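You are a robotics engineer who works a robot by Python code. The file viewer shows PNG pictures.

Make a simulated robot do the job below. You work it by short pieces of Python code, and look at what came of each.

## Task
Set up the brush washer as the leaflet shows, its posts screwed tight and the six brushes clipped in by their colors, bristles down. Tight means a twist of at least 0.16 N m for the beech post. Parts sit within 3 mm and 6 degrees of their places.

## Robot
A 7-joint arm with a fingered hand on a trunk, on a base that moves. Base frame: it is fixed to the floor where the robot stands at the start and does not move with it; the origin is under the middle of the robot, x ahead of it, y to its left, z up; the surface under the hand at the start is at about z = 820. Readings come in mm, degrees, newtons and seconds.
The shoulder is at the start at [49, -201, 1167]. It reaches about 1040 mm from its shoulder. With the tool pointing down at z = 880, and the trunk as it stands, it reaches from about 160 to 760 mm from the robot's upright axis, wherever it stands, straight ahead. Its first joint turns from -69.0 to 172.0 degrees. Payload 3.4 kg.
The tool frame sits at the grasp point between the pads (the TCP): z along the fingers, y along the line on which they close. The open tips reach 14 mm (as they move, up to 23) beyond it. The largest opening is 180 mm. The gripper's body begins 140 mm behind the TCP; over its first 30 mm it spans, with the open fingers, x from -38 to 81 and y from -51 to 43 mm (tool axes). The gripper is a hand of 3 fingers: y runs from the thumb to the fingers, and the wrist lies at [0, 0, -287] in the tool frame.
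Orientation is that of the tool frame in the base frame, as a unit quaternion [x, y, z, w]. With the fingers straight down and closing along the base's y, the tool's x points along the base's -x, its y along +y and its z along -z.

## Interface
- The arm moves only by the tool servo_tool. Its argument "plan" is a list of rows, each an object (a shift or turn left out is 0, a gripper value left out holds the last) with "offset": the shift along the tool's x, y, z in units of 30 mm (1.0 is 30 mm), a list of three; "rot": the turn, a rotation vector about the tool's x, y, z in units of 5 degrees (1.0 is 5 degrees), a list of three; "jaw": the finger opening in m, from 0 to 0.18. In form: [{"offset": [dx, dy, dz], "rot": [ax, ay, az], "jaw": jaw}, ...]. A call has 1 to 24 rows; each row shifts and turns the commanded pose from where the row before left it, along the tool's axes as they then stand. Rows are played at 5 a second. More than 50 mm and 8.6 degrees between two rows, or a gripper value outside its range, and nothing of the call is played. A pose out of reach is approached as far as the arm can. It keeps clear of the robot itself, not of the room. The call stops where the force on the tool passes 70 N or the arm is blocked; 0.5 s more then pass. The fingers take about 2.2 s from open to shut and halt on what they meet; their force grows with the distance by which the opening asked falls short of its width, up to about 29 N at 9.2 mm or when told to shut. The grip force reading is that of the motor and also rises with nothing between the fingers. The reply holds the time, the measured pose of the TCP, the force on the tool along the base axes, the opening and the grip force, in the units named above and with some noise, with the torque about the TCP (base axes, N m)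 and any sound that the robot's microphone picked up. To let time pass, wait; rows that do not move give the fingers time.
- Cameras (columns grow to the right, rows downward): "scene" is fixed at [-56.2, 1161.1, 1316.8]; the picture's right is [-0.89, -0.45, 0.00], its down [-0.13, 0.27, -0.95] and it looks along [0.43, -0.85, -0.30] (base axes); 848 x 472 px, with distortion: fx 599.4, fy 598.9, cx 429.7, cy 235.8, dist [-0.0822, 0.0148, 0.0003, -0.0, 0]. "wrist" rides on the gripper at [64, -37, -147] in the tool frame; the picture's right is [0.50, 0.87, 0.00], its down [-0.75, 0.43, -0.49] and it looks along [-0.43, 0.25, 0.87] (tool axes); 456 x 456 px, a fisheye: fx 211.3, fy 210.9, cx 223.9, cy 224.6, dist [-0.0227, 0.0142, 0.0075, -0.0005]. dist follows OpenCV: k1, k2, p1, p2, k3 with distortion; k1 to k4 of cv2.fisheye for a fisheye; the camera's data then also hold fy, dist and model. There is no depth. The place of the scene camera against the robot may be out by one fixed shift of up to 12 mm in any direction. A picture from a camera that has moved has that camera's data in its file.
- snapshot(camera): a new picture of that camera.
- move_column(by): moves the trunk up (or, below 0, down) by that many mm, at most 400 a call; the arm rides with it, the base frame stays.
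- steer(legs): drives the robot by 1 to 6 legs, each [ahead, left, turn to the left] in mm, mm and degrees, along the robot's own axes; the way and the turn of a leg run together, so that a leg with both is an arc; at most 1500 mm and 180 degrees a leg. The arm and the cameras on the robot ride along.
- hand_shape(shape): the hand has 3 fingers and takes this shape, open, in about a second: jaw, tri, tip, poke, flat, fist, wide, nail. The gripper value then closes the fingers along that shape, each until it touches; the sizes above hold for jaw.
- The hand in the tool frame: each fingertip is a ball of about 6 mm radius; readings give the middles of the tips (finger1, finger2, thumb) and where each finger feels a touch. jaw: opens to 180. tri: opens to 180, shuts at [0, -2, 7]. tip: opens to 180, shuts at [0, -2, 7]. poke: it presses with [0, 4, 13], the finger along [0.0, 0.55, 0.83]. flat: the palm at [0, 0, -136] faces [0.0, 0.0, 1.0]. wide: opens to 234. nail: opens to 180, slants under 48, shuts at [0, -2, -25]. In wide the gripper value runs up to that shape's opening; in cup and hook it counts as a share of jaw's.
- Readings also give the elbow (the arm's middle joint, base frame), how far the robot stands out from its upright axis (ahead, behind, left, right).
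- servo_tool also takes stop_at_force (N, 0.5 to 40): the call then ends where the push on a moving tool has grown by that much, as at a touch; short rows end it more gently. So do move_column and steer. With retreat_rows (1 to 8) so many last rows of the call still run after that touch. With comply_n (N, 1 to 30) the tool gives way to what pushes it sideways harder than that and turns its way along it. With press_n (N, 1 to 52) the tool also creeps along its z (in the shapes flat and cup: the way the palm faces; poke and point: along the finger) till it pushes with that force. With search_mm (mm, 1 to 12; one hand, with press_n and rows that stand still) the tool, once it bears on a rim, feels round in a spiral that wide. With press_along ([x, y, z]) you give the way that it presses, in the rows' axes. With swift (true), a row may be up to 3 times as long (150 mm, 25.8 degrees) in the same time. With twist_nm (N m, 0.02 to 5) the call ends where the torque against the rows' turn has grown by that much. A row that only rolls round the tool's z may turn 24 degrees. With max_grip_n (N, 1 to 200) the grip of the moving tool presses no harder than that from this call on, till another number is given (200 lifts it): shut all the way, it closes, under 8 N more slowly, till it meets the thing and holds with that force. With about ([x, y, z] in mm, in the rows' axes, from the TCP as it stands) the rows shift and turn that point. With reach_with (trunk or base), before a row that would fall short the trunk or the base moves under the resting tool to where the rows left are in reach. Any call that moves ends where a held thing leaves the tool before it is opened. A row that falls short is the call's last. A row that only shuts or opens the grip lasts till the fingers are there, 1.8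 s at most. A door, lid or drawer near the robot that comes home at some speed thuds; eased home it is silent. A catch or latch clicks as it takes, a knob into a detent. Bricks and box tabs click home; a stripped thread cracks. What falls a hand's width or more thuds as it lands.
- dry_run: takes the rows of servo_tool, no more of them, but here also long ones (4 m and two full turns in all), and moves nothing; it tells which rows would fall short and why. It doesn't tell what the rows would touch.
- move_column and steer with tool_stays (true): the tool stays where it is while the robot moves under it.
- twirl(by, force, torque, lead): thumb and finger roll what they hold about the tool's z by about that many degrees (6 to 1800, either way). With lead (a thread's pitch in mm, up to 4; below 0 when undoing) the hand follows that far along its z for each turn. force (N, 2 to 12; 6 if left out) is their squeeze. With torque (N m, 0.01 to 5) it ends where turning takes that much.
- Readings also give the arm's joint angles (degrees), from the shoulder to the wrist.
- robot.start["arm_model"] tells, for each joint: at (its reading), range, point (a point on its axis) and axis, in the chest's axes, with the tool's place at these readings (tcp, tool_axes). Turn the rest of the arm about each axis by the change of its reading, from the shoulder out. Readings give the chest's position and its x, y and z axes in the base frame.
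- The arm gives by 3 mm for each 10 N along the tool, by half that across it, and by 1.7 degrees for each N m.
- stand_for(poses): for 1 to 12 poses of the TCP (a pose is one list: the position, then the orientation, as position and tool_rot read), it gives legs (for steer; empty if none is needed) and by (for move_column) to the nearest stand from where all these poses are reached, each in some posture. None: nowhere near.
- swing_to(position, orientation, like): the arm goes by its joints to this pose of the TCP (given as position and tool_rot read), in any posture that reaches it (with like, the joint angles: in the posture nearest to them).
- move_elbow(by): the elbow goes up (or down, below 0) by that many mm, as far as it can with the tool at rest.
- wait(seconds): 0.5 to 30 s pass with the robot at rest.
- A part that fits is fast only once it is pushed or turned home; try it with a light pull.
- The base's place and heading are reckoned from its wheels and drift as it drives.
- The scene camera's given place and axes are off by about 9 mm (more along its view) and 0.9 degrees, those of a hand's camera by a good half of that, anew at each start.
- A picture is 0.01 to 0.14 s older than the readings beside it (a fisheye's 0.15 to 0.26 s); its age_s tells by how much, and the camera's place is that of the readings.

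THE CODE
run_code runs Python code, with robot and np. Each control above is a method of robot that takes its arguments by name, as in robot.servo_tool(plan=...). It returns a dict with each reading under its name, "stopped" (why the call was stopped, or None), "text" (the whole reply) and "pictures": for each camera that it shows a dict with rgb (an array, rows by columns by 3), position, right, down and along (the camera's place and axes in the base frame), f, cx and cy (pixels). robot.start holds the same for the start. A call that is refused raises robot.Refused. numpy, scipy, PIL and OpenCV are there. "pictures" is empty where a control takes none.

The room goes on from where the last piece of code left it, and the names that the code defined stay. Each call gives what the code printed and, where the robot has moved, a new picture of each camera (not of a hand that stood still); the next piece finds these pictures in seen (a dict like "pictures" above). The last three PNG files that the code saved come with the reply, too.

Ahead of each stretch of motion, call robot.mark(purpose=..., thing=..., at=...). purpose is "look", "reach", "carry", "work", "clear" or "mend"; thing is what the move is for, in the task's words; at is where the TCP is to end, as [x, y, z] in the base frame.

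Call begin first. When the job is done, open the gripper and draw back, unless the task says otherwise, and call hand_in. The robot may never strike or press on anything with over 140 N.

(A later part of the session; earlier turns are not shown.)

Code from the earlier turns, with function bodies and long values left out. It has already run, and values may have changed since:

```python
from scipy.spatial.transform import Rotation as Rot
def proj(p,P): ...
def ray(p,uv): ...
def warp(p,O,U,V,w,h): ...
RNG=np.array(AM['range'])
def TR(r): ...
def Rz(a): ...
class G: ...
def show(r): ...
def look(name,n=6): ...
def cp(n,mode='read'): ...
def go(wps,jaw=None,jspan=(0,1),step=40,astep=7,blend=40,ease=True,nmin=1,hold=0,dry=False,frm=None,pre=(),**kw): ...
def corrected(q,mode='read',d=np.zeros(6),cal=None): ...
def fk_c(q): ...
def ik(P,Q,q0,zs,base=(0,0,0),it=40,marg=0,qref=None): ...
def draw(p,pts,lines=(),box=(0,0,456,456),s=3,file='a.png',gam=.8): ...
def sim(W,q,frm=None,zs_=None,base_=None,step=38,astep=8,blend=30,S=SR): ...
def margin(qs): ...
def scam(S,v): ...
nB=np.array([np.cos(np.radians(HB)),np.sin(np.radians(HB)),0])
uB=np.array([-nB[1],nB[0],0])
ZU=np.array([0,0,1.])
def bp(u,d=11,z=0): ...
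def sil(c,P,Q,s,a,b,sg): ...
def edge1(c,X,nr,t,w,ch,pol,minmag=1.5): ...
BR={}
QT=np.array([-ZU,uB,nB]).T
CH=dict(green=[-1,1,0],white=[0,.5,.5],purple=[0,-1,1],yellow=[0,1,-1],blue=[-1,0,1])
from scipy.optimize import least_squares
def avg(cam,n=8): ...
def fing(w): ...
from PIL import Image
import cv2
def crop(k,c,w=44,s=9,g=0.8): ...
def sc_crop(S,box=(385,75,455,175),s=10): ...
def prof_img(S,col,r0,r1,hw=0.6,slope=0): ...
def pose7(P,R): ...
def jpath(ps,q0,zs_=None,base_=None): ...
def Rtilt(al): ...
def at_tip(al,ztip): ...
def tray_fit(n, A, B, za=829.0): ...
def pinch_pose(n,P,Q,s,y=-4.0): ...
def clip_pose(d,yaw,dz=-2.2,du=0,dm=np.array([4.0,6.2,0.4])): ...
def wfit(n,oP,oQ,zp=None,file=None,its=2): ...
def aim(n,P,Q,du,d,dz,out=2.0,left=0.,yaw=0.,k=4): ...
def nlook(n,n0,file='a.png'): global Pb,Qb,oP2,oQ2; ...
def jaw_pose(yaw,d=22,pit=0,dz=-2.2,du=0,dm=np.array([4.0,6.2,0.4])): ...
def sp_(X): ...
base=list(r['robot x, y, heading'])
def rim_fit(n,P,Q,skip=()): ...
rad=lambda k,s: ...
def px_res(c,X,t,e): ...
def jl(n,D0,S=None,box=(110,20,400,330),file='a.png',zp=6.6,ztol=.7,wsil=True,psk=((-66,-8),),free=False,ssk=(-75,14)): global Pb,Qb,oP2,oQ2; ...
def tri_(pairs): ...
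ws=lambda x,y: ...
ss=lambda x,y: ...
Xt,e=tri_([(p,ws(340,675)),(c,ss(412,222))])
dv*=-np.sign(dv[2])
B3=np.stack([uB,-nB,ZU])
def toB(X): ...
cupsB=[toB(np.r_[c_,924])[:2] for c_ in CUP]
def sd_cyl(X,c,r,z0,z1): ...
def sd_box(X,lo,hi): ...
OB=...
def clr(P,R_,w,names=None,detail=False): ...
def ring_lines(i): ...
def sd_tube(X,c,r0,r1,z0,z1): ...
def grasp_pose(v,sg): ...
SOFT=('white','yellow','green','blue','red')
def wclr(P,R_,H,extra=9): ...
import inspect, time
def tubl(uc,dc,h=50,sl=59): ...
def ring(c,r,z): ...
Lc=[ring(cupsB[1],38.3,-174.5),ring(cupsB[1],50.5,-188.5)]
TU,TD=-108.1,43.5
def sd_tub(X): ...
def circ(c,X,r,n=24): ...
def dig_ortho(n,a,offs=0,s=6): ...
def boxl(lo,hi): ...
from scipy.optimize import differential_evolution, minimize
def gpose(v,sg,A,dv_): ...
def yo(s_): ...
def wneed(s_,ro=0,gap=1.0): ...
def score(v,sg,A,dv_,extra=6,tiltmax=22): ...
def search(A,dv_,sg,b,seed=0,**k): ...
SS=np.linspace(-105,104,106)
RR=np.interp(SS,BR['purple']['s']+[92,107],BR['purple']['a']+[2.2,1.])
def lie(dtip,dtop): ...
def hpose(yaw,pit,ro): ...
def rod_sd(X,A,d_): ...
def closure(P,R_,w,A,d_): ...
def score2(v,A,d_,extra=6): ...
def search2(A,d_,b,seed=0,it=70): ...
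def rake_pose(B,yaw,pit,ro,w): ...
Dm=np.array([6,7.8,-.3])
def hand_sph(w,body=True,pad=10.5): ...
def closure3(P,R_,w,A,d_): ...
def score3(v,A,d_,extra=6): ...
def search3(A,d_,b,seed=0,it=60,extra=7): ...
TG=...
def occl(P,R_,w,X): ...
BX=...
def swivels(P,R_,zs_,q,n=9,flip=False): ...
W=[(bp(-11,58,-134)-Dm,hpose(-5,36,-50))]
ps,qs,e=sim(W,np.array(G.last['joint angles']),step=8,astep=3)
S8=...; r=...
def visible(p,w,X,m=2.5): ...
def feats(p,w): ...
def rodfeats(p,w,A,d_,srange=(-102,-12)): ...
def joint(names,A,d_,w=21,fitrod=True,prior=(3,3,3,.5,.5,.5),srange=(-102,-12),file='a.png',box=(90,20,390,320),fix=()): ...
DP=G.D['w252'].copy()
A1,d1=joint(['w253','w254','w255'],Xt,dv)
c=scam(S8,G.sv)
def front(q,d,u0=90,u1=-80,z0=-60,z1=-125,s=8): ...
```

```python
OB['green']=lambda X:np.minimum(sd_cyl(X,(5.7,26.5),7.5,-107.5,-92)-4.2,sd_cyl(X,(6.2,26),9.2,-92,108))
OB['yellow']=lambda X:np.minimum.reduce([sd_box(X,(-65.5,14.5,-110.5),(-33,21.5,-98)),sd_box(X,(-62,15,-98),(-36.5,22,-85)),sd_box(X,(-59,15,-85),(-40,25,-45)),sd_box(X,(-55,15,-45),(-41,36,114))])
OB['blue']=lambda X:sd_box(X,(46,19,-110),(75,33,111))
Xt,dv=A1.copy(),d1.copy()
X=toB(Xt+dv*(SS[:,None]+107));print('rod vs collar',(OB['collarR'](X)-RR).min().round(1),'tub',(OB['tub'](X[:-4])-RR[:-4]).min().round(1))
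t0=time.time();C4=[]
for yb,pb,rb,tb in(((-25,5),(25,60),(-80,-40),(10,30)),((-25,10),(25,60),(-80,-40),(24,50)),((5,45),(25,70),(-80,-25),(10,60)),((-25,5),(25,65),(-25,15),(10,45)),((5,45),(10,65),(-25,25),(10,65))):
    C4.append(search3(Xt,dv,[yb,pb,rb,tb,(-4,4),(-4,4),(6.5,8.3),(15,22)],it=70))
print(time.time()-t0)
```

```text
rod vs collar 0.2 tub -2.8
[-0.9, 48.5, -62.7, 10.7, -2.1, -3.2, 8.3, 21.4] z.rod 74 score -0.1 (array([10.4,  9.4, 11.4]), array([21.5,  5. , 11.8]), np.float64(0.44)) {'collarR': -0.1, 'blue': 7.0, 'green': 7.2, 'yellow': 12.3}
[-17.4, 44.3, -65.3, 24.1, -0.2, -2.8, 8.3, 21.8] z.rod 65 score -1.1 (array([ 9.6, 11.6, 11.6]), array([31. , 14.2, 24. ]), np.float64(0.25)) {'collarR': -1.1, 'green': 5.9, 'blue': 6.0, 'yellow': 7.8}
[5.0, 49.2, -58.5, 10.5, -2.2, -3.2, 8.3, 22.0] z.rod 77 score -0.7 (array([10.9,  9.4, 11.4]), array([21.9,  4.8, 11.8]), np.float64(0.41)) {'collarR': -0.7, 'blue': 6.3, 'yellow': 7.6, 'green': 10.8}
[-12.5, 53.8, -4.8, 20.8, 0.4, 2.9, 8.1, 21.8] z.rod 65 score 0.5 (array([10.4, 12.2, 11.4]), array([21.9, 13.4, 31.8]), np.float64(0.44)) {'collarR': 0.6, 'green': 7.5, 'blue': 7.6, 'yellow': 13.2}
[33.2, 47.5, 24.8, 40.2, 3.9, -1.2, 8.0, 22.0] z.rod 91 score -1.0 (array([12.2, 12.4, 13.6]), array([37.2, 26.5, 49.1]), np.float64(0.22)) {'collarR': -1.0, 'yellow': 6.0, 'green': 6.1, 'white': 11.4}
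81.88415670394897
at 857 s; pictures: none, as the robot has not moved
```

```python
def gpose2(v,sg,k,A,d_):
    P,R_=gpose(v,sg,A,d_);return P,R_@Rz(k)
def sc4(v,sg,k,tm,ex):
    P,R_=gpose2(v,sg,k,Xt,dv);w=wneed(v[0],v[3],1.2);H=np.r_[hand_sph(w),hand_sph(wneed(v[0],0,-.5),False)]
    tilt=abs(np.degrees(np.arcsin(R_[:,2]@dv)))
    return -wclr(P,R_,H,ex)+max(0,tilt-tm)*.5
def hang(R_):
    z=R_[:,2];pit=-np.degrees(np.arcsin(z[2]));yaw=np.degrees(np.arctan2(z@uB,z@nB));M=hpose(yaw,pit,0).T@R_;return np.array([yaw,pit,np.degrees(np.arctan2(M[1,0],M[0,0]))])
t0=time.time();C5=[]
for sg,sb,yb in((-1,(-85,-45),(10,50)),(-1,(-95,-75),(-20,25)),(1,(-93,-70),(-15,35)),(1,(-70,-35),(10,55))):
  for k in(0,120,-120):
    res=differential_evolution(lambda v:sc4(v,sg,k,12,7.5),[sb,yb,(15,70),(-7,7),(7,8)],seed=1,popsize=8,maxiter=30,tol=1e-3,polish=False);v=res.x
    P,R_=gpose2(v,sg,k,Xt,dv);w=wneed(v[0],v[3],1.2);C5.append((v,sg,k))
    print(len(C5)-1,sg,k,v.round(1).tolist(),'hand',hang(R_).round(),'w',round(w,1),'tilt',round(float(np.degrees(np.arcsin(R_[:,2]@dv))),1),'score',round(-res.fun,1),clr(P,R_,w,detail=True))
print(time.time()-t0)
```

```text
0 -1 0 [-79.4, 32.7, 42.7, 6.9, 8.0] hand [ 33.  43. 151.] w 18.0 tilt -4.7 score -0.7 {'collarR': 0.1, 'yellow': 6.9, 'green': 7.1, 'white': 20.0}
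1 -1 120 [-79.9, 33.8, 38.8, 6.8, 8.0] hand [ 34.  39. -88.] w 17.9 tilt -8.4 score -1.3 {'collarR': 0.0, 'yellow': 6.2, 'green': 6.3, 'white': 6.7}
2 -1 -120 [-80.3, 33.5, 42.4, 6.5, 7.9] hand [34. 42. 31.] w 17.7 tilt -5.3 score -0.9 {'collarR': 0.4, 'yellow': 6.7, 'green': 6.9, 'white': 19.3}
3 -1 0 [-94.9, 2.3, 42.4, -1.7, 8.0] hand [  2.  42. 123.] w 14.9 tilt 11.1 score -0.2 {'collarR': -0.1, 'blue': 7.5, 'green': 7.6, 'yellow': 13.6}
4 -1 120 [-94.5, 4.3, 45.9, -3.2, 8.0] hand [   4.   46. -118.] w 15.3 tilt 12.0 score -1.2 {'collarR': -1.1, 'blue': 6.4, 'green': 6.5, 'yellow': 7.0}
5 -1 -120 [-93.0, 5.9, 46.0, -6.8, 7.9] hand [ 6. 46. -1.] w 16.7 tilt 11.1 score -1.0 {'collarR': -1.0, 'yellow': 6.5, 'blue': 6.6, 'green': 6.8}
6 1 0 [-92.9, 10.1, 52.2, -4.2, 8.0] hand [ 10.  52. -57.] w 15.8 tilt 12.6 score -2.6 {'collarR': -2.3, 'yellow': 5.5, 'blue': 5.5, 'green': 13.7}
7 1 120 [-92.9, 11.2, 52.6, -6.0, 8.0] hand [11. 53. 62.] w 16.4 tilt 12.3 score -1.2 {'collarR': -1.0, 'yellow': 6.5, 'blue': 6.8, 'green': 15.0}
8 1 -120 [-92.9, 9.1, 50.4, -3.4, 7.9] hand [   9.   50. -176.] w 15.6 tilt 12.0 score -2.5 {'collarR': -2.5, 'yellow': 5.0, 'blue': 5.8, 'green': 13.8}
9 1 0 [-47.5, 31.1, 46.0, -6.8, 7.2] hand [ 31.  46. -44.] w 20.2 tilt -1.4 score -7.2 {'tub': -6.0, 'collarR': -5.6, 'white': 0.9, 'yellow': 2.5}
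10 1 120 [-63.6, 45.1, 60.7, -6.7, 8.0] hand [45. 61. 87.] w 19.1 tilt 6.7 score -4.3 {'collarR': -4.3, 'yellow': 3.3, 'white': 3.4, 'green': 6.3}
11 1 -120 [-47.7, 26.1, 41.7, -7.0, 7.6] hand [  26.   42. -167.] w 20.3 tilt -2.5 score -7.2 {'tub': -7.1, 'collarR': -5.9, 'yellow': 0.6, 'white': 4.8}
51.77068376541138
at 857 s; pictures: none, as the robot has not moved
```

```python
Dm=G.D['w255'][:3].copy();qn=np.array(G.last['joint angles']);zs=G.last['chest position'][2]
for i in(2,0):
    v,sg,k=C5[i];P,R_=gpose2(v,sg,k,Xt,dv);print(i,toB(P).round(1),'cam',toB(P+R_@[64,-37,-147]).round())
    for zs_ in(1250,1170):
        print(zs_,swivels(P-Dm,R_,zs_,qn+[0,0,0,0,0,0,50 if i==2 else -160]))
    print({k:occl(P,R_,18,X) for k,X in TG.items()})
```

```text
2 [ -10.2    8.  -159.3] cam [ -96.  141. -115.]
1250 [[98, 47, -120, 83, -70, 18, 107], [86, 49, -100, 82, -85, 28, 112], [73, 49, -80, 82, -94, 37, 112], [60, 47, -60, 82, -103, 46, 110], [49, 40, -40, 83, -112, 56, 106], [40, 30, -20, 84, -123, 68, 99]]
1170 [[111, 51, -120, 90, -75, 25, 115], [98, 53, -100, 89, -86, 35, 118], [84, 53, -80, 89, -94, 43, 118], [71, 50, -60, 90, -102, 53, 116], [59, 44, -40, 90, -110, 63, 113], [49, 33, -20, 91, -121, 76, 106]]
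{'end': 8, 's-80': 5, 's-25': 23, 'yel': 24, 'grR': 15, 'grL': 31, 'blu': 23}
0 [ -10.9    8.3 -159.7] cam [ -2. 112. -32.]
1250 [[98, 47, -120, 83, -73, 18, -129], [86, 49, -100, 83, -87, 28, -126], [73, 49, -80, 83, -96, 37, -126], [60, 47, -60, 83, -104, 46, -128], [49, 40, -40, 83, -113, 56, -133], [40, 30, -20, 85, -124, 68, -140]]
1170 [[112, 50, -120, 90, -76, 25, -122], [98, 53, -100, 90, -87, 35, -120], [85, 53, -80, 90, -95, 44, -120], [71, 50, -60, 90, -103, 53, -122], [59, 44, -40, 91, -111, 63, -126], [49, 33, -20, 92, -122, 76, -133]]
{'end': 9, 's-80': 5, 's-25': 15, 'yel': 24, 'grR': 15, 'grL': 31, 'blu': 53}
at 857 s; pictures: none, as the robot has not moved
```

```python
def hposes(V):
    y,p_,r_=np.radians(V[:,3]),np.radians(V[:,4]),np.radians(V[:,5])
    z=np.c_[np.sin(y)*np.cos(p_),-np.cos(y)*np.cos(p_),-np.sin(p_)];yy=np.cross([0,0,1.],z);yy/=np.linalg.norm(yy,axis=1)[:,None];xx=np.cross(yy,z)
    c_,s_=np.cos(r_)[:,None],np.sin(r_)[:,None];return np.stack([xx*c_+yy*s_,-xx*s_+yy*c_,z],2)   # in beam axes
def vpose(v): return bp(*v[:3]),hpose(*v[3:])
def tov(P,R_): return np.r_[toB(P),hang(R_)]
assert np.allclose(B3.T@hposes(np.array([[0,0,0,20,30,40.]]))[0],hpose(20,30,40),atol=1e-6)
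USE=['collarR','collarL','tub','postR','beam','white','yellow','green','blue']
def sds(V,H,rod=None,use=USE):
    Rs=hposes(V);X=V[:,None,:3]+np.einsum('nij,kj->nki',Rs,H[:,:3]);o={k:OB[k](X)-H[:,3] for k in use}
    if rod is not None: o['rod']=rod_sd(X,toB(rod[0]),B3@rod[1])[0]-H[:,3]
    return o
def dens(K,m=3): return np.concatenate([K[:-1,None]*(1-np.arange(m)/m)[None,:,None]+K[1:,None]*(np.arange(m)/m)[None,:,None]]).reshape(-1,6).tolist()+[K[-1].tolist()]
def report(K,H,rod=None,m=4):
    V=np.array(dens(K,m));o=sds(V,H,rod)
    for i in range(len(K)):
        a,b=max(0,i*m-m+1),i*m+1;mm={k:round(float(v[a:b].min()),1) for k,v in o.items()}
        print(K[i].round(1).tolist(),dict(sorted(mm.items(),key=lambda t:t[1])[:4]))
WS=np.array([1,1,1,1.3,1.3,1.])
def optpath(K0,H,rod,mg,ws=.25,nfev=25):
    n=len(K0)
    def res(x):
        K=np.r_[K0[:1],x.reshape(-1,6),K0[-1:]];V=np.array(dens(K,3));o=sds(V,H,rod);r=[]
        for k,v in o.items(): r.append((np.sqrt((np.maximum(0,mg(k,V)[:,None]-v)**2).sum(1)+1e-9))*(3 if k=='rod' else 1))
        return np.concatenate(r+[(np.diff(K,2,0)*WS).ravel()*ws,(np.diff(K,1,0)*WS).ravel()*.06])
    s=least_squares(res,K0[1:-1].ravel(),max_nfev=nfev,diff_step=None,x_scale=3.);return np.r_[K0[:1],s.x.reshape(-1,6),K0[-1:]]
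v,sg,k=C5[2];vg=tov(*gpose2(v,sg,k,Xt,dv));p=cp('w255');v0=tov(p['P'],p['R']);print(v0.round(1),vg.round(1))
def mg(k,V):
    dist=np.linalg.norm(V[:,:3]-vg[:3],axis=1)
    if k=='rod': return 1.2+.15*dist.clip(0,20)
    if k in SOFT: return 8+.12*dist.clip(0,50)
    return 1+.2*dist.clip(0,25)
vm=np.array([-25,52,-140,30,32,20.])
K0=np.r_[np.linspace(v0,vm,6)[:-1],np.linspace(vm,vg,7)]
t0=time.time();H=hand_sph(21);K1=optpath(K0,H,(Xt,dv),mg);report(K1,H,(Xt,dv));print(time.time()-t0)
```

```text
[ -15.    58.8 -132.1   -3.4   37.2  -49.6] [ -10.2    8.  -159.3   33.5   42.4   31.3]
[-15.0, 58.8, -132.1, -3.4, 37.2, -49.6] {'collarR': 10.8, 'green': 14.6, 'yellow': 16.3, 'blue': 32.4}
[-25.4, 57.2, -133.2, 1.2, 30.2, -46.4] {'collarR': 9.1, 'green': 14.0, 'yellow': 15.5, 'blue': 34.4}
[-34.0, 55.5, -133.1, 5.5, 23.9, -41.0] {'collarR': 9.2, 'green': 13.9, 'yellow': 14.8, 'tub': 34.4}
[-39.5, 54.5, -131.9, 9.1, 19.2, -31.9] {'collarR': 10.2, 'green': 14.0, 'yellow': 14.8, 'white': 28.7}
[-41.1, 54.8, -131.4, 11.7, 16.5, -18.3] {'collarR': 8.8, 'green': 14.4, 'yellow': 15.5, 'white': 27.6}
[-38.4, 56.0, -133.7, 13.1, 16.0, -0.7] {'collarR': 6.4, 'green': 15.1, 'yellow': 18.5, 'white': 29.0}
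[-32.3, 55.3, -139.9, 13.2, 17.2, 17.7] {'collarR': 5.8, 'green': 15.4, 'yellow': 15.9, 'white': 37.7}
[-24.7, 48.0, -149.1, 12.8, 19.6, 30.6] {'collarR': 5.3, 'yellow': 12.9, 'green': 13.1, 'rod': 26.5}
[-19.4, 28.5, -154.9, 13.6, 22.6, 31.2] {'collarR': 3.7, 'yellow': 7.9, 'rod': 7.9, 'green': 8.3}
[-15.7, 13.5, -150.4, 17.5, 34.0, 32.9] {'rod': 2.8, 'collarR': 4.8, 'yellow': 6.2, 'green': 7.0}
[-16.8, 11.3, -149.6, 23.2, 38.6, 29.5] {'rod': 2.8, 'collarR': 6.6, 'yellow': 8.3, 'green': 8.4}
[-10.2, 8.0, -159.3, 33.5, 42.4, 31.3] {'rod': -1.5, 'collarR': 0.9, 'yellow': 6.5, 'green': 7.1}
15.337380647659302
at 857 s; pictures: none, as the robot has not moved
```

```python
Rg_=hposes(vg[None])[0];dvb=B3@dv
H=hand_sph(21)
for a in(0,.3,.5,.7):
    e_=-Rg_[:,2]-a*dvb;K=np.array([np.r_[vg[:3]+e_*f,vg[3:]] for f in(24,16,8,0)]);print(a,e_.round(2));report(K,H,(Xt,dv))
```

```text
0 [-0.41  0.62  0.67]
[-19.9, 22.8, -143.1, 33.5, 42.4, 31.3] {'yellow': 1.8, 'green': 5.9, 'rod': 15.2, 'collarR': 15.9}
[-16.7, 17.9, -148.5, 33.5, 42.4, 31.3] {'yellow': 2.1, 'green': 5.9, 'rod': 8.2, 'collarR': 12.1}
[-13.4, 13.0, -153.9, 33.5, 42.4, 31.3] {'rod': 2.2, 'yellow': 3.4, 'green': 6.1, 'collarR': 7.5}
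[-10.2, 8.0, -159.3, 33.5, 42.4, 31.3] {'rod': -1.5, 'collarR': 0.9, 'yellow': 5.1, 'green': 6.6}
0.3 [-0.16  0.56  0.84]
[-14.0, 21.4, -139.2, 33.5, 42.4, 31.3] {'green': 2.6, 'yellow': 6.0, 'rod': 15.4, 'white': 16.4}
[-12.8, 16.9, -145.9, 33.5, 42.4, 31.3] {'green': 3.1, 'yellow': 4.6, 'rod': 8.4, 'collarR': 12.2}
[-11.5, 12.5, -152.6, 33.5, 42.4, 31.3] {'rod': 2.3, 'yellow': 4.2, 'green': 4.6, 'collarR': 8.5}
[-10.2, 8.0, -159.3, 33.5, 42.4, 31.3] {'rod': -1.5, 'collarR': 0.9, 'yellow': 5.0, 'green': 5.9}
0.5 [0.   0.52 0.94]
[-10.1, 20.4, -136.6, 33.5, 42.4, 31.3] {'green': 1.5, 'yellow': 8.4, 'white': 15.3, 'rod': 15.5}
[-10.1, 16.3, -144.2, 33.5, 42.4, 31.3] {'green': 2.2, 'yellow': 6.3, 'rod': 8.4, 'collarR': 12.7}
[-10.1, 12.2, -151.7, 33.5, 42.4, 31.3] {'rod': 2.3, 'green': 4.0, 'yellow': 4.9, 'collarR': 9.2}
[-10.2, 8.0, -159.3, 33.5, 42.4, 31.3] {'rod': -1.5, 'collarR': 0.9, 'yellow': 5.0, 'green': 5.6}
0.7 [0.17 0.48 1.05]
[-6.2, 19.5, -134.0, 33.5, 42.4, 31.3] {'green': -1.2, 'yellow': 11.3, 'white': 14.6, 'rod': 15.6}
[-7.5, 15.7, -142.5, 33.5, 42.4, 31.3] {'green': -0.4, 'yellow': 7.9, 'rod': 8.5, 'collarR': 13.4}
[-8.8, 11.9, -150.9, 33.5, 42.4, 31.3] {'rod': 2.3, 'green': 2.8, 'yellow': 5.5, 'collarR': 9.2}
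[-10.2, 8.0, -159.3, 33.5, 42.4, 31.3] {'rod': -1.5, 'collarR': 0.9, 'yellow': 5.1, 'green': 5.3}
at 857 s; pictures: none, as the robot has not moved
```

```python
def goalv(g,sg,k,w):
    s_,yaw,pit,ro=g;X=Xt+dv*(s_+107)
    z=Rz(yaw)@nB*np.cos(np.radians(pit))-ZU*np.sin(np.radians(pit));y=sg*np.cross(z,dv);y/=np.linalg.norm(y)
    R_=np.stack([np.cross(y,z),y,z],1)@Rz(ro);P=X-R_@[0,-(w/2+6)/4*.9,7.6];return tov(P,R_@Rz(k)),np.degrees(np.arcsin(z@dv))
def optgoal(g0,sg,k,out,w=20,n=7,bm=9.,nfev=30):
    H=hand_sph(w);Hs=hand_sph(w,False,7.5);Hc=hand_sph(11,False);vg0,_=goalv(g0,sg,k,w);Rg_=hposes(vg0[None])[0]
    e_=-Rg_[:,2]-.3*dvb;vm=np.r_[vg0[:3]+e_*10,vg0[3:]];K0=np.r_[np.linspace(out,vm,n-1),vg0[None]]
    def unp(x):
        vg_,tilt=goalv(x[:4],sg,k,w);return np.r_[K0[:1],x[4:].reshape(-1,6),vg_[None]],tilt
    def res(x):
        K,tilt=unp(x);V=np.array(dens(K,4));o=sds(V,H);dist=np.linalg.norm(V[:,:3]-K[-1,:3],axis=1);r=[]
        o['rod']=sds(V,Hs,(Xt,dv),[])['rod'];oc=sds(K[-1:],Hc)
        for kk,v in o.items():
            m=1.3+.1*dist.clip(0,20) if kk=='rod' else bm+.05*dist if kk in SOFT else .3+.15*dist.clip(0,25)
            e=np.maximum(0,m[:,None]-v).max(1);r.append(e*4 if kk=='rod' else e*(1+e*.5) if kk in SOFT else e*2.5)
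            if kk in SOFT: e=np.maximum(0,bm-oc[kk]).max(1);r.append(2*e*(1+e*.5))
        r.append([max(0,abs(tilt)-13)*2,max(0,abs(x[3])-5)*2,max(0,-92-x[0])*3])
        return np.concatenate(r+[(np.diff(K,2,0)*WS).ravel()*.12,(np.diff(K,1,0)*WS).ravel()*.05])
    s=least_squares(res,np.r_[g0,K0[1:-1].ravel()],max_nfev=nfev,x_scale=2.);K,tilt=unp(s.x)
    print('goal',s.x[:4].round(1),'tilt',round(tilt,1),'cost',round(s.cost,1));report(K,H);print('  rod',sds(np.array(dens(K,4)),Hs,(Xt,dv),[])['rod'].min().round(1),'closed',clr(*vpose(K[-1]),11,detail=True));return K,s.x[:4]
t0=time.time()
KA,gA=optgoal(np.array([-80.3,33.5,42.4,5]),-1,-120,np.array([-28,52,-146,20,22,30.]))
KB,gB=optgoal(np.array([-92,4,44,-3.]),-1,-120,np.array([14,55,-142,-3,25,3.]))
print(time.time()-t0)
```

```text
goal [-76.   29.9  44.6   7. ] tilt -2.0 cost 265.4
[-28.0, 52.0, -146.0, 20.0, 22.0, 30.0] {'collarR': 7.7, 'yellow': 14.2, 'green': 14.9, 'tub': 35.1}
[-21.6, 39.5, -151.7, 14.3, 18.6, 31.6] {'collarR': 3.9, 'yellow': 10.6, 'green': 10.7, 'tub': 29.3}
[-19.0, 30.6, -152.6, 10.6, 15.6, 32.6] {'collarR': 3.3, 'yellow': 9.2, 'green': 9.7, 'tub': 28.1}
[-17.1, 22.9, -154.5, 10.9, 15.8, 32.7] {'collarR': 2.5, 'yellow': 7.9, 'green': 7.9, 'tub': 26.8}
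[-14.9, 11.7, -145.5, 19.1, 35.5, 32.9] {'collarR': 5.6, 'yellow': 6.6, 'green': 6.8, 'tub': 30.1}
[-14.8, 10.8, -153.7, 25.0, 40.2, 31.0] {'collarR': 4.5, 'green': 8.4, 'yellow': 8.6, 'white': 29.2}
[-13.5, 8.4, -161.3, 29.9, 44.6, 29.3] {'collarR': -1.3, 'yellow': 7.3, 'green': 7.7, 'white': 20.0}
  rod -0.1 closed {'collarR': -3.0, 'green': 7.2, 'yellow': 7.7, 'white': 19.9}
goal [-92.8   5.1  42.8  -6.6] tilt 9.7 cost 318.5
[14.0, 55.0, -142.0, -3.0, 25.0, 3.0] {'collarR': 1.6, 'green': 8.2, 'blue': 13.8, 'collarL': 33.7}
[13.4, 59.4, -135.9, 12.5, 34.0, -7.6] {'collarR': 2.6, 'green': 9.7, 'blue': 12.6, 'yellow': 34.0}
[3.1, 47.4, -146.5, 18.7, 43.1, -7.6] {'collarR': 3.9, 'green': 11.2, 'blue': 13.3, 'yellow': 26.3}
[1.6, 35.9, -150.4, 23.3, 45.5, -11.1] {'collarR': 3.1, 'blue': 9.4, 'green': 10.2, 'yellow': 11.5}
[9.3, 10.8, -147.7, 14.5, 39.3, 1.9] {'collarR': 2.1, 'green': 7.1, 'blue': 7.6, 'yellow': 8.6}
[7.8, 10.8, -147.2, 12.0, 42.4, 3.3] {'collarR': 2.4, 'green': 7.7, 'blue': 7.9, 'yellow': 8.7}
[2.9, 6.3, -151.5, 5.1, 42.8, -0.8] {'collarR': -2.2, 'blue': 7.1, 'green': 7.7, 'yellow': 9.1}
  rod 1.7 closed {'collarR': -2.2, 'green': 7.3, 'blue': 7.7, 'yellow': 9.5}
20.076725959777832
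at 857 s; pictures: none, as the robot has not moved
```

```python
def optgoal(g0,sg,k,K0,w=20,bm=8.5,nfev=40,ws=.2,wc=5,freegoal=True):
    H=hand_sph(w);Hs=hand_sph(w,False,7.5);Hc=hand_sph(11,False)
    def unp(x):
        vg_,tilt=goalv(x[:4] if freegoal else g0,sg,k,w);return np.r_[K0[:1],x[4:].reshape(-1,6),vg_[None]],tilt
    def res(x):
        K,tilt=unp(x);V=np.array(dens(K,4));o=sds(V,H);dist=np.linalg.norm(V[:,:3]-K[-1,:3],axis=1);r=[]
        o['rod']=sds(V,Hs,(Xt,dv),[])['rod'];oc=sds(K[-1:],Hc)
        for kk,v in o.items():
            m=1.2+.1*dist.clip(0,20) if kk=='rod' else bm+.06*dist if kk in SOFT else .2+.18*dist.clip(0,25)
            e=np.maximum(0,m[:,None]-v).max(1);r.append(e*5 if kk=='rod' else e*(1+e*.5) if kk in SOFT else e*wc)
            if kk in SOFT: e=np.maximum(0,bm-oc[kk]).max(1);r.append(2*e*(1+e*.5))
            elif kk=='collarR': r.append(np.maximum(0,-.8-oc[kk]).max(1)*wc)
        r.append([max(0,abs(tilt)-12)*2,max(0,abs(x[3])-4)*3,max(0,-92-x[0])*3]);r.append((x[:4]-g0)*.02)
        return np.concatenate(r+[(np.diff(K,2,0)*WS).ravel()*ws,(np.diff(K,1,0)*WS).ravel()*.08])
    s=least_squares(res,np.r_[g0,K0[1:-1].ravel()],max_nfev=nfev,x_scale=2.);K,tilt=unp(s.x)
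    print('goal',s.x[:4].round(1),'tilt',round(tilt,1),'cost',round(s.cost,1));report(K,H);print('  rod',sds(np.array(dens(K,4)),Hs,(Xt,dv),[])['rod'].min().round(1),'closed',clr(*vpose(K[-1]),11,detail=True));return K,s.x[:4]
g0=np.array([-81,31,42,4.]);vg0,_=goalv(g0,-1,-120,20)
K0=np.array([[-24,56,-142,14,26,30],[-21,42,-147,13,25,31],[-19,30,-149,14,26,32],[-16,19,-148,17,31,32],[-14,12,-149,22,37,32],[-12,10,-154,27,40,31],vg0])
KA,gA=optgoal(g0,-1,-120,K0)
for v_ in KA: print(ik(vpose(v_)[0]-Dm,vpose(v_)[1],qn,zs,base,it=80)[0].round())
```

```text
goal [-79.5  33.   42.9   5.8] tilt -4.7 cost 252.8
[-24.0, 56.0, -142.0, 14.0, 26.0, 30.0] {'collarR': 11.7, 'green': 11.8, 'yellow': 16.0, 'tub': 39.1}
[-22.1, 41.1, -150.4, 10.5, 17.8, 31.3] {'collarR': 4.6, 'yellow': 10.3, 'green': 10.5, 'tub': 30.7}
[-17.6, 24.5, -152.3, 8.8, 14.5, 32.8] {'collarR': 3.6, 'green': 8.2, 'yellow': 8.4, 'tub': 28.5}
[-14.8, 11.2, -142.5, 14.4, 27.1, 33.6] {'yellow': 6.5, 'collarR': 6.6, 'green': 6.9, 'tub': 31.7}
[-15.5, 11.8, -147.5, 21.5, 35.2, 31.9] {'collarR': 8.3, 'yellow': 8.8, 'green': 8.8, 'white': 34.1}
[-16.5, 10.8, -154.8, 27.1, 39.5, 29.2] {'collarR': 3.3, 'yellow': 7.9, 'green': 7.9, 'white': 26.8}
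[-10.9, 7.6, -159.6, 33.0, 42.9, 30.3] {'collarR': -0.1, 'yellow': 6.6, 'green': 7.0, 'white': 18.2}
  rod 0.3 closed {'collarR': -1.6, 'green': 6.6, 'yellow': 7.1, 'white': 18.1}
[  55.   56.  -64.  111. -155.   41.  172.]
[  41.   52.  -49.  109. -164.   39.  172.]
[  40.   49.  -48.  106. -164.   36.  172.]
[  62.   51.  -69.  101. -150.   38.  172.]
[  75.   52.  -84.   93. -124.   32.  151.]
[  78.   51.  -88.   87. -105.   31.  129.]
[ 78.  49. -88.  82. -91.  33. 112.]
at 857 s; pictures: none, as the robot has not moved
```

```python
def qat(v_,q3=-98):
    old=RNG.copy();RNG[2]=[q3-.01,q3+.01];RNG[4]=[-300,300];RNG[6]=[-400,400];P,R_=vpose(v_)
    q,e=ik(P-Dm,R_,np.array([85,52,q3,95,-115,30,140.]),zs,base,it=80);RNG[:]=old;return q.round()
for yaw in(15,22,28,34):
    print(yaw,[(pit,qat(np.array([-18,28,-148,yaw,pit,31.]))[4:].tolist()) for pit in(20,28,36,43)])
_src=inspect.getsource(optgoal).replace("r.append((x[:4]-g0)*.02)","r.append((x[:4]-g0)*.02);r.append(np.maximum(0,YP-K[:,3]-K[:,4])*2);r.append(np.maximum(0,30-K[:,4])*2)")
exec(_src);YP=55
K0=np.array([[-28,56,-140,24,32,30],[-23,42,-145,23,32,31],[-19,30,-147,23,32,32],[-16,19,-148,23,33,32],[-15,12,-149,23,37,32],[-14,10,-154,27,40,31],vg0])
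KA,gA=optgoal(g0,-1,-120,K0)
for v_ in KA: print(qat(v_))
```

```text
15 [(20, [-177.0, 37.0, 208.0]), (28, [-156.0, 35.0, 192.0]), (36, [-137.0, 37.0, 176.0]), (43, [-123.0, 41.0, 165.0])]
22 [(20, [-175.0, 25.0, 203.0]), (28, [-146.0, 24.0, 178.0]), (36, [-125.0, 28.0, 158.0]), (43, [-113.0, 35.0, 148.0])]
28 [(20, [-168.0, 14.0, 194.0]), (28, [-123.0, 14.0, 150.0]), (36, [-107.0, 23.0, 136.0]), (43, [-100.0, 31.0, 131.0])]
34 [(20, [-151.0, 2.0, 174.0]), (28, [-72.0, 8.0, 92.0]), (36, [-85.0, 20.0, 109.0]), (43, [-87.0, 30.0, 112.0])]
goal [-79.4  33.1  42.9   5.6] tilt -4.7 cost 334.6
[-28.0, 56.0, -140.0, 24.0, 32.0, 30.0] {'green': 11.5, 'collarR': 12.5, 'yellow': 14.1, 'tub': 41.2}
[-25.9, 47.3, -150.8, 24.2, 30.3, 30.0] {'collarR': 5.5, 'green': 11.1, 'yellow': 12.8, 'tub': 31.1}
[-22.7, 29.5, -150.9, 21.6, 31.7, 28.5] {'green': 6.8, 'yellow': 7.0, 'collarR': 8.2, 'tub': 30.7}
[-16.8, 12.8, -145.7, 19.3, 36.2, 31.9] {'yellow': 6.5, 'green': 6.6, 'collarR': 10.0, 'tub': 33.5}
[-14.9, 11.7, -149.0, 21.7, 37.5, 31.9] {'collarR': 7.5, 'yellow': 8.6, 'green': 8.8, 'white': 32.9}
[-14.7, 10.5, -153.5, 25.6, 39.7, 31.0] {'collarR': 4.5, 'yellow': 8.3, 'green': 8.3, 'white': 28.9}
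[-11.1, 7.6, -159.7, 33.1, 42.9, 30.1] {'collarR': -0.1, 'yellow': 6.7, 'green': 7.1, 'white': 18.0}
  rod 0.3 closed {'collarR': -1.7, 'green': 6.5, 'yellow': 7.1, 'white': 17.9}
[  85.   59.  -98.  102. -130.   24.  161.]
[  83.   58.  -98.  101. -135.   22.  164.]
[  85.   55.  -98.   99. -136.   26.  166.]
[  87.   51.  -98.   94. -127.   31.  164.]
[  86.   51.  -98.   92. -120.   29.  155.]
[  85.   50.  -98.   88. -107.   28.  139.]
[ 84.  49. -98.  82. -86.  29. 112.]
at 857 s; pictures: none, as the robot has not moved
```

```python
zs0=zs
for zs in(1160,1080):
    print(zs,[qat(v_).tolist() for v_ in KA[[0,2,3,6]]])
zs=zs0
def rod_in_hand(v_,A,d_):
    P,R_=vpose(v_);X=A+d_*(SS[::2,None]+107);return np.c_[(X-P)@R_,RR[::2]]
OB['floor']=lambda X:X[...,2]+263.5
RUSE=['collarR','tub','floor','white','yellow','green','blue','postR']
def optout(K0,Hr,bm=8.5,nfev=40,ws=.15,free_end=False):
    H=hand_sph(12);i0={k:v.min() for k,v in sds(K0[:1],Hr,None,RUSE).items()}
    def res(x):
        K=np.r_[K0[:1],x.reshape(-1,6)];V=np.array(dens(K,4));o=sds(V,H);dist=np.linalg.norm(V[:,:3]-K[0,:3],axis=1);r=[]
        for kk,v in o.items():
            m=bm+.08*dist.clip(0,80) if kk in SOFT else -1+.18*dist.clip(0,35)
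            e=np.maximum(0,m[:,None]-v).max(1);r.append(e*(1+e*.5) if kk in SOFT else e*4)
        for kk,v in sds(V,Hr,None,RUSE).items():
            m=np.full(len(V),10.) if kk in SOFT else np.minimum(min(i0[kk],0)+.12*dist,2 if kk=='tub' else 4)
            r.append(np.maximum(0,m[:,None]-v).max(1)*3)
        r.append(np.maximum(0,55-K[:,3]-K[:,4])*2*(K[:,5]>15));r.append((K[-1]-K0[-1])*EW)
        return np.concatenate(r+[(np.diff(K,2,0)*WS).ravel()*ws,(np.diff(K,1,0)*WS).ravel()*.08])
    s=least_squares(res,K0[1:].ravel(),max_nfev=nfev,x_scale=2.);K=np.r_[K0[:1],s.x.reshape(-1,6)];print('cost',round(s.cost,1));rep_out(K,Hr);return K
def rep_out(K,Hr):
    V=np.array(dens(K,4));o=sds(V,hand_sph(12));o2=sds(V,Hr,None,RUSE)
    for i in range(len(K)):
        a,b=max(0,i*4-3),i*4+1;f=lambda o,n:dict(sorted({k:round(float(v[a:b].min()),1) for k,v in o.items()}.items(),key=lambda t:t[1])[:n])
        E=K[i,:3]+Hr[[0,-1],:3]@hposes(K[i:i+1])[0].T
        print(K[i].round(1).tolist(),f(o,3),'rod',f(o2,2),'ends',E.round().tolist())
def follow(v_,A,d_,A2,d2,spin,s_=-80):
    # hand pose that takes the rod from (A,d_) to the beam-axes line (A2,d2), spun about it
    P,R_=vpose(v_);d2=B3.T@(np.array(d2,float)/np.linalg.norm(d2));w_=np.cross(d_,d2);Q=Rot.from_rotvec(d2*np.radians(spin)).as_matrix()@Rot.from_rotvec(w_/max(np.linalg.norm(w_),1e-9)*np.arccos(np.clip(d_@d2,-1,1))).as_matrix()
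    return tov(bp(*A2)+Q@(P-A),Q@R_)
Hr=rod_in_hand(KA[-1],Xt,dv)
for A2,T2 in(((15,3,-141),(-152,37,-261)),((13,20,-133),(-152,24,-260)),((9,40,-128),(-152,10,-260)),((-5,52,-115),(-152,6,-260)),((-35,62,-93),(-152,6,-260))):
    for sp in(-15,0,15):
        v_=follow(KA[-1],Xt,dv,A2,np.subtract(T2,A2),sp);print(A2,sp,v_.round(),list(clr(*vpose(v_),12,detail=True).items())[:3])
```

```text
1160 [[100.0, 64.0, -98.0, 110.0, -118.0, 32.0, 154.0], [99.0, 60.0, -98.0, 106.0, -124.0, 33.0, 159.0], [101.0, 55.0, -98.0, 102.0, -118.0, 38.0, 161.0], [99.0, 54.0, -98.0, 90.0, -87.0, 37.0, 118.0]]
1080 [[117.0, 68.0, -98.0, 115.0, -109.0, 39.0, 152.0], [115.0, 63.0, -98.0, 113.0, -114.0, 39.0, 156.0], [117.0, 58.0, -98.0, 108.0, -110.0, 45.0, 159.0], [114.0, 57.0, -98.0, 97.0, -85.0, 44.0, 123.0]]
(15, 3, -141) -15 [ -13.    7. -151.   54.   47.   46.] [('yellow', -9.9), ('white', -5.1), ('collarR', 9.5)]
(15, 3, -141) 0 [ -12.    9. -151.   35.   40.   32.] [('yellow', 1.9), ('collarR', 6.3), ('green', 7.9)]
(15, 3, -141) 15 [ -12.   12. -151.   21.   31.   22.] [('green', -3.4), ('collarR', 2.7), ('yellow', 18.3)]
(13, 20, -133) -15 [ -15.   20. -144.   57.   43.   41.] [('yellow', -8.7), ('white', -1.2), ('green', 5.0)]
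(13, 20, -133) 0 [ -15.   22. -144.   41.   35.   30.] [('green', -0.5), ('yellow', 7.4), ('collarR', 12.6)]
(13, 20, -133) 15 [ -14.   24. -145.   28.   26.   22.] [('green', -3.9), ('collarR', 11.6), ('yellow', 17.7)]
(9, 40, -128) -15 [ -18.   36. -139.   62.   39.   36.] [('green', -3.4), ('yellow', -0.6), ('white', 4.4)]
(9, 40, -128) 0 [ -18.   38. -140.   47.   30.   26.] [('green', -2.0), ('collarR', 15.6), ('yellow', 16.4)]
(9, 40, -128) 15 [ -18.   40. -141.   34.   20.   20.] [('green', -0.0), ('collarR', 9.4), ('yellow', 17.3)]
(-5, 52, -115) -15 [ -31.   45. -129.   65.   33.   36.] [('green', 5.2), ('yellow', 6.8), ('white', 10.4)]
(-5, 52, -115) 0 [ -31.   47. -129.   51.   24.   28.] [('green', 7.9), ('yellow', 11.9), ('white', 22.7)]
(-5, 52, -115) 15 [ -31.   50. -130.   39.   15.   23.] [('green', 11.1), ('yellow', 13.7), ('collarR', 19.8)]
(-35, 62, -93) -15 [ -58.   54. -111.   69.   23.   39.] [('white', 10.6), ('yellow', 11.9), ('postR', 34.3)]
(-35, 62, -93) 0 [ -58.   56. -111.   55.   15.   33.] [('yellow', 13.8), ('white', 18.0), ('green', 38.1)]
(-35, 62, -93) 15 [ -58.   58. -112.   42.    7.   30.] [('yellow', 16.0), ('white', 20.1), ('green', 41.5)]
at 857 s; pictures: none, as the robot has not moved
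```

```python
seq=[((15,3,-142),(-152,37,-261),3),((13,14,-136),(-152,28,-260),0),((9,28,-131),(-152,18,-260),0),((3,42,-124),(-152,10,-260),3),((-8,53,-112),(-152,6,-260),8),((-30,62,-95),(-152,6,-260),12),((-55,68,-75),(-150,6,-255),14)]
K0=np.array([KA[-1]]+[follow(KA[-1],Xt,dv,A2,np.subtract(T2,A2),sp) for A2,T2,sp in seq])
EW=np.array([.3,.5,.3,.1,.1,.1])
t0=time.time();KO=optout(K0,Hr,nfev=45);print(time.time()-t0)
for v_ in KO: print(qat(v_))
```

```text
cost 1781.8
[-11.1, 7.6, -159.7, 33.1, 42.9, 30.1] {'collarR': -1.5, 'green': 6.6, 'yellow': 7.1} rod {'tub': -2.6, 'floor': -1.7} ends [[15.0, 1.0, -152.0], [-155.0, 41.0, -264.0]]
[-16.6, 4.3, -149.9, 27.3, 35.2, 25.8] {'collarR': -1.0, 'green': 6.9, 'yellow': 7.5} rod {'tub': -3.1, 'floor': -1.3} ends [[9.0, -3.0, -141.0], [-157.0, 30.0, -261.0]]
[-21.3, -12.3, -142.0, 29.3, 19.6, 10.5] {'collarR': 3.0, 'green': 8.5, 'yellow': 8.9} rod {'tub': -2.6, 'floor': 4.3} ends [[5.0, -12.0, -134.0], [-169.0, -47.0, -239.0]]
[-28.5, 12.9, -143.1, 44.8, 22.2, 6.6] {'collarR': 2.2, 'yellow': 6.0, 'green': 6.0} rod {'collarR': 23.2, 'green': 23.9} ends [[-2.0, 21.0, -137.0], [-167.0, -65.0, -229.0]]
[-27.2, 37.4, -148.2, 43.4, 27.3, 22.0] {'collarR': 3.1, 'green': 6.8, 'yellow': 7.7} rod {'tub': -5.4, 'floor': -1.0} ends [[-1.0, 40.0, -138.0], [-162.0, 3.0, -263.0]]
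[-33.8, 49.7, -132.9, 37.1, 17.5, 20.9] {'collarR': 6.8, 'green': 9.5, 'yellow': 11.6} rod {'tub': -2.5, 'floor': 0.6} ends [[-9.0, 51.0, -121.0], [-161.0, 12.0, -255.0]]
[-46.7, 54.3, -113.4, 43.1, 10.8, 29.1] {'yellow': 12.7, 'green': 16.7, 'collarR': 21.8} rod {'tub': -1.7, 'floor': 5.5} ends [[-24.0, 57.0, -97.0], [-147.0, 8.0, -257.0]]
[-68.9, 63.3, -97.1, 49.2, 5.7, 33.8] {'yellow': 13.5, 'white': 14.5, 'green': 35.3} rod {'tub': 0.4, 'floor': 6.8} ends [[-49.0, 68.0, -78.0], [-146.0, 8.0, -251.0]]
19.44084930419922
[ 84.  49. -98.  82. -86.  29. 112.]
[  84.   52.  -98.   87. -105.   21.  129.]
[  80.   53.  -98.   86. -131.    2.  136.]
[ 70.  56. -98.  87.   1.  14. -12.]
[ 72.  59. -98.  89. -25.  13.  30.]
[  80.   62.  -98.  101. -183.   -0.  196.]
[  80.   63.  -98.   92. -163.  -18.  182.]
[  79.   63.  -98.   84. -163.  -33.  186.]
at 857 s; pictures: none, as the robot has not moved
```

```python
OB['slot']=lambda X:np.minimum.reduce([sd_box(X,(TU-59,-80,-227.5),(TU+59,TD-31,-203)),sd_box(X,(TU-59,TD-13,-227.5),(TU+59,120,-203)),sd_box(X,(TU+47,-80,-300),(TU+50,120,-211.8)),sd_box(X,(TU-90,-80,-300),(TU-47,120,-211.8)),sd_box(X,(TU-50,-80,-300),(TU+50,TD-47,-211.8))])
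RUSE=['collarR','slot','floor','white','yellow','green','blue','postR']
zs=1110
# linear model of the wrist joints about the goal: frame of the forearm
qg=qat(KA[-1]);Rg0=hposes(KA[-1:])[0];print(qg)
def Rw(q5,q6,q7):
    q=qg.copy();q[4:]=q5,q6,q7;return fk_c(q)[1]
q_=qg.copy();q_[4:]=0;_,Rz0,_,axs0=fk_c(q_);M0=Rg0@fk_c(qg)[1].T   # chest -> beam axes
a5,a6=M0@axs0[4],M0@axs0[5];FB=np.stack([a6,np.cross(a5,a6),a5],1);T0=FB.T@M0@Rz0
def wristq(V):
    E=Rot.from_matrix(np.einsum('ij,njk,kl->nil',FB.T,hposes(V),T0.T)).as_euler('ZXZ',degrees=True);E[:,0]=(E[:,0]+270)%360-270;E[:,2]=(E[:,2]+60)%360-60;return E
print(axs0[4]@axs0[6],wristq(KA).round().tolist(),[qat(v_)[4:].tolist() for v_ in KA])
def optout(K0,Hr,bm=8.5,nfev=40,ws=.15):
    H=hand_sph(12);i0={k:v.min() for k,v in sds(K0[:1],Hr,None,RUSE).items()}
    def res(x):
        K=np.r_[K0[:1],x.reshape(-1,6)];V=np.array(dens(K,4));o=sds(V,H);dist=np.linalg.norm(V[:,:3]-K[0,:3],axis=1);r=[]
        for kk,v in o.items():
            m=bm+.08*dist.clip(0,80) if kk in SOFT else -1.5+.15*dist.clip(0,35)
            e=np.maximum(0,m[:,None]-v).max(1);r.append(e*(1+e*.5) if kk in SOFT else e*4)
        for kk,v in sds(V,Hr,None,RUSE).items():
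            m=np.full(len(V),10.) if kk in SOFT else np.minimum(min(i0[kk],0)+.08*dist,1.5 if kk=='slot' else 2)
            r.append(np.maximum(0,m[:,None]-v).max(1)*5)
        E=wristq(K);r+=[np.maximum(0,16-E[:,1]),np.maximum(0,-150-E[:,0])*.5,np.maximum(0,E[:,2]-160)*.5,(K[-1]-K0[-1])*EW]
        return np.concatenate(r+[(np.diff(K,2,0)*WS).ravel()*ws,(np.diff(K,1,0)*WS).ravel()*.1])
    s=least_squares(res,K0[1:].ravel(),max_nfev=nfev,x_scale=1.);K=np.r_[K0[:1],s.x.reshape(-1,6)];print('cost',round(s.cost,1));rep_out(K,Hr);print(wristq(K).round().tolist());return K
seq=[((15,3,-144),(-152,38,-261),0),((13,11,-140),(-153,31,-259),0),((11,21,-138),(-154,23,-255),-2),((8,32,-136),(-154,16,-254),-3),((3,43,-130),(-152,10,-255),0),((-8,54,-118),(-152,7,-257),0),((-25,62,-100),(-150,6,-257),0)]
K0=np.array([KA[-1]]+[follow(KA[-1],Xt,dv,A2,np.subtract(T2,A2),sp) for A2,T2,sp in seq])
EW=np.array([.2,.5,.2,.05,.05,.05])
t0=time.time();KO=optout(K0,Hr,nfev=50);print(time.time()-t0)
zs=zs0
```

```text
[108.  56. -98.  94. -86.  41. 121.]
0.9999999980579554 [[-101.0, 31.0, 139.0], [-102.0, 30.0, 139.0], [-105.0, 32.0, 142.0], [-105.0, 37.0, 146.0], [-101.0, 37.0, 142.0], [-95.0, 38.0, 134.0], [-86.0, 41.0, 121.0]] [[-112.0, 36.0, 152.0], [-116.0, 33.0, 155.0], [-118.0, 37.0, 157.0], [-113.0, 42.0, 160.0], [-108.0, 41.0, 153.0], [-100.0, 41.0, 141.0], [-86.0, 41.0, 121.0]]
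cost 3517.4
[-11.1, 7.6, -159.7, 33.1, 42.9, 30.1] {'collarR': -1.5, 'green': 6.6, 'yellow': 7.1} rod {'slot': -2.6, 'floor': -1.7} ends [[15.0, 1.0, -152.0], [-155.0, 41.0, -264.0]]
[-14.2, 6.5, -155.3, 29.3, 39.7, 28.3] {'collarR': -1.2, 'green': 6.9, 'yellow': 7.2} rod {'slot': -2.5, 'floor': -1.5} ends [[11.0, -1.0, -147.0], [-155.0, 40.0, -263.0]]
[-15.7, 11.2, -152.6, 32.0, 38.3, 28.9] {'collarR': 0.6, 'green': 6.7, 'yellow': 7.0} rod {'slot': -2.2, 'floor': -1.2} ends [[10.0, 5.0, -144.0], [-156.0, 37.0, -263.0]]
[-17.4, 15.0, -147.4, 33.7, 35.9, 29.4] {'collarR': 5.6, 'green': 6.6, 'yellow': 6.7} rod {'slot': -2.0, 'floor': -1.1} ends [[8.0, 9.0, -138.0], [-155.0, 34.0, -263.0]]
[-22.0, 23.9, -144.0, 41.1, 32.0, 28.8] {'green': 5.5, 'yellow': 6.2, 'collarR': 11.3} rod {'slot': -2.8, 'floor': -2.3} ends [[4.0, 22.0, -133.0], [-156.0, 18.0, -264.0]]
[-25.7, 45.4, -145.1, 45.9, 25.3, 22.2] {'green': 4.5, 'collarR': 5.9, 'yellow': 8.3} rod {'slot': -3.1, 'floor': -2.3} ends [[-0.0, 49.0, -134.0], [-156.0, 3.0, -263.0]]
[-31.9, 49.4, -132.7, 44.2, 20.0, 24.2] {'collarR': 8.8, 'green': 9.6, 'yellow': 13.6} rod {'slot': -1.5, 'floor': 0.1} ends [[-7.0, 53.0, -120.0], [-153.0, 7.0, -260.0]]
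[-42.8, 55.0, -121.4, 43.8, 14.3, 25.7] {'yellow': 13.4, 'green': 14.1, 'collarR': 20.8} rod {'slot': -0.1, 'floor': 3.4} ends [[-19.0, 58.0, -107.0], [-153.0, 7.0, -256.0]]
[[-86.0, 41.0, 121.0], [-91.0, 38.0, 125.0], [-87.0, 36.0, 122.0], [-85.0, 34.0, 119.0], [-73.0, 31.0, 104.0], [-60.0, 26.0, 83.0], [-56.0, 21.0, 83.0], [-47.0, 16.0, 76.0]]
27.065715789794922
at 857 s; pictures: none, as the robot has not moved
```

```python
def stage_best(vg_,Hr,dT,H=None,seed=0,pr=True):
    H=hand_sph(12) if H is None else H
    def mk(x):
        A2=np.array([x[0],dT,x[1]]);T2=np.array([-150,x[2],x[3]]);return follow(vg_,Xt,dv,A2,T2-A2,x[4])
    def f(x):
        V=mk(x)[None];o=sds(V,H,None,['collarR','yellow','green','blue','white']);o2=sds(V,Hr,None,['collarR','slot','floor'])
        return -min(o[k].min() for k in('yellow','green','blue','white'))+3*max(0,.0-o['collarR'].min())+3*max(0,.3-o2['collarR'].min())+3*max(0,-2.6+min(dT/12,2.6)-o2['slot'].min())+3*max(0,-1.7-o2['floor'].min())
    res=differential_evolution(f,[(-5,40),(-155,-120),(0,42),(-264,-225),(-25,25)],seed=seed,popsize=9,maxiter=45,tol=1e-3,polish=False);v_=mk(res.x)
    o=sds(v_[None],H);k=min(('yellow','green','blue'),key=lambda k:o[k].min())
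    if pr: print(dT,res.x.round(1).tolist(),'hand',v_.round().tolist(),'score',round(-res.fun,1),{k:(round(float(o[k].min()),1),int(o[k].argmin())) for k in('yellow','green','collarR')})
    return v_
t0=time.time();SB=[stage_best(KA[-1],Hr,dT) for dT in(3,9,16,24,32,40,48)];print(time.time()-t0)
```

```text
3 [4.1, -120.0, 28.7, -249.7, 18.0] hand [-22.0, 11.0, -132.0, 22.0, 26.0, 24.0] score 9.5 {'yellow': (9.5, 37), 'green': (9.5, 38), 'collarR': (19.1, 2)}
9 [4.2, -124.7, 31.9, -252.9, 13.4] hand [-22.0, 16.0, -137.0, 26.0, 28.0, 26.0] score 7.9 {'yellow': (7.9, 41), 'green': (7.9, 34), 'collarR': (16.4, 2)}
16 [3.8, -127.5, 27.2, -258.7, 9.7] hand [-23.0, 21.0, -140.0, 32.0, 29.0, 27.0] score 6.4 {'yellow': (6.4, 41), 'green': (6.5, 34), 'collarR': (15.5, 2)}
24 [2.0, -125.3, 14.8, -260.0, 3.3] hand [-25.0, 25.0, -138.0, 41.0, 29.0, 29.0] score 4.5 {'yellow': (4.5, 40), 'green': (4.5, 34), 'collarR': (17.9, 2)}
32 [40.0, -139.8, 19.3, -225.1, 23.0] hand [11.0, 35.0, -145.0, 21.0, 23.0, 5.0] score 4.8 {'yellow': (30.3, 68), 'green': (4.8, 35), 'collarR': (0.1, 9)}
40 [38.1, -139.7, 14.2, -225.0, 20.3] hand [9.0, 41.0, -145.0, 25.0, 24.0, 5.0] score 6.1 {'yellow': (31.8, 64), 'green': (6.1, 34), 'collarR': (0.1, 8)}
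48 [39.9, -137.8, 13.5, -225.0, 23.4] hand [11.0, 48.0, -144.0, 26.0, 20.0, 4.0] score 9.8 {'yellow': (34.2, 64), 'green': (9.8, 34), 'collarR': (0.0, 8)}
34.955604791641235
at 857 s; pictures: none, as the robot has not moved
```

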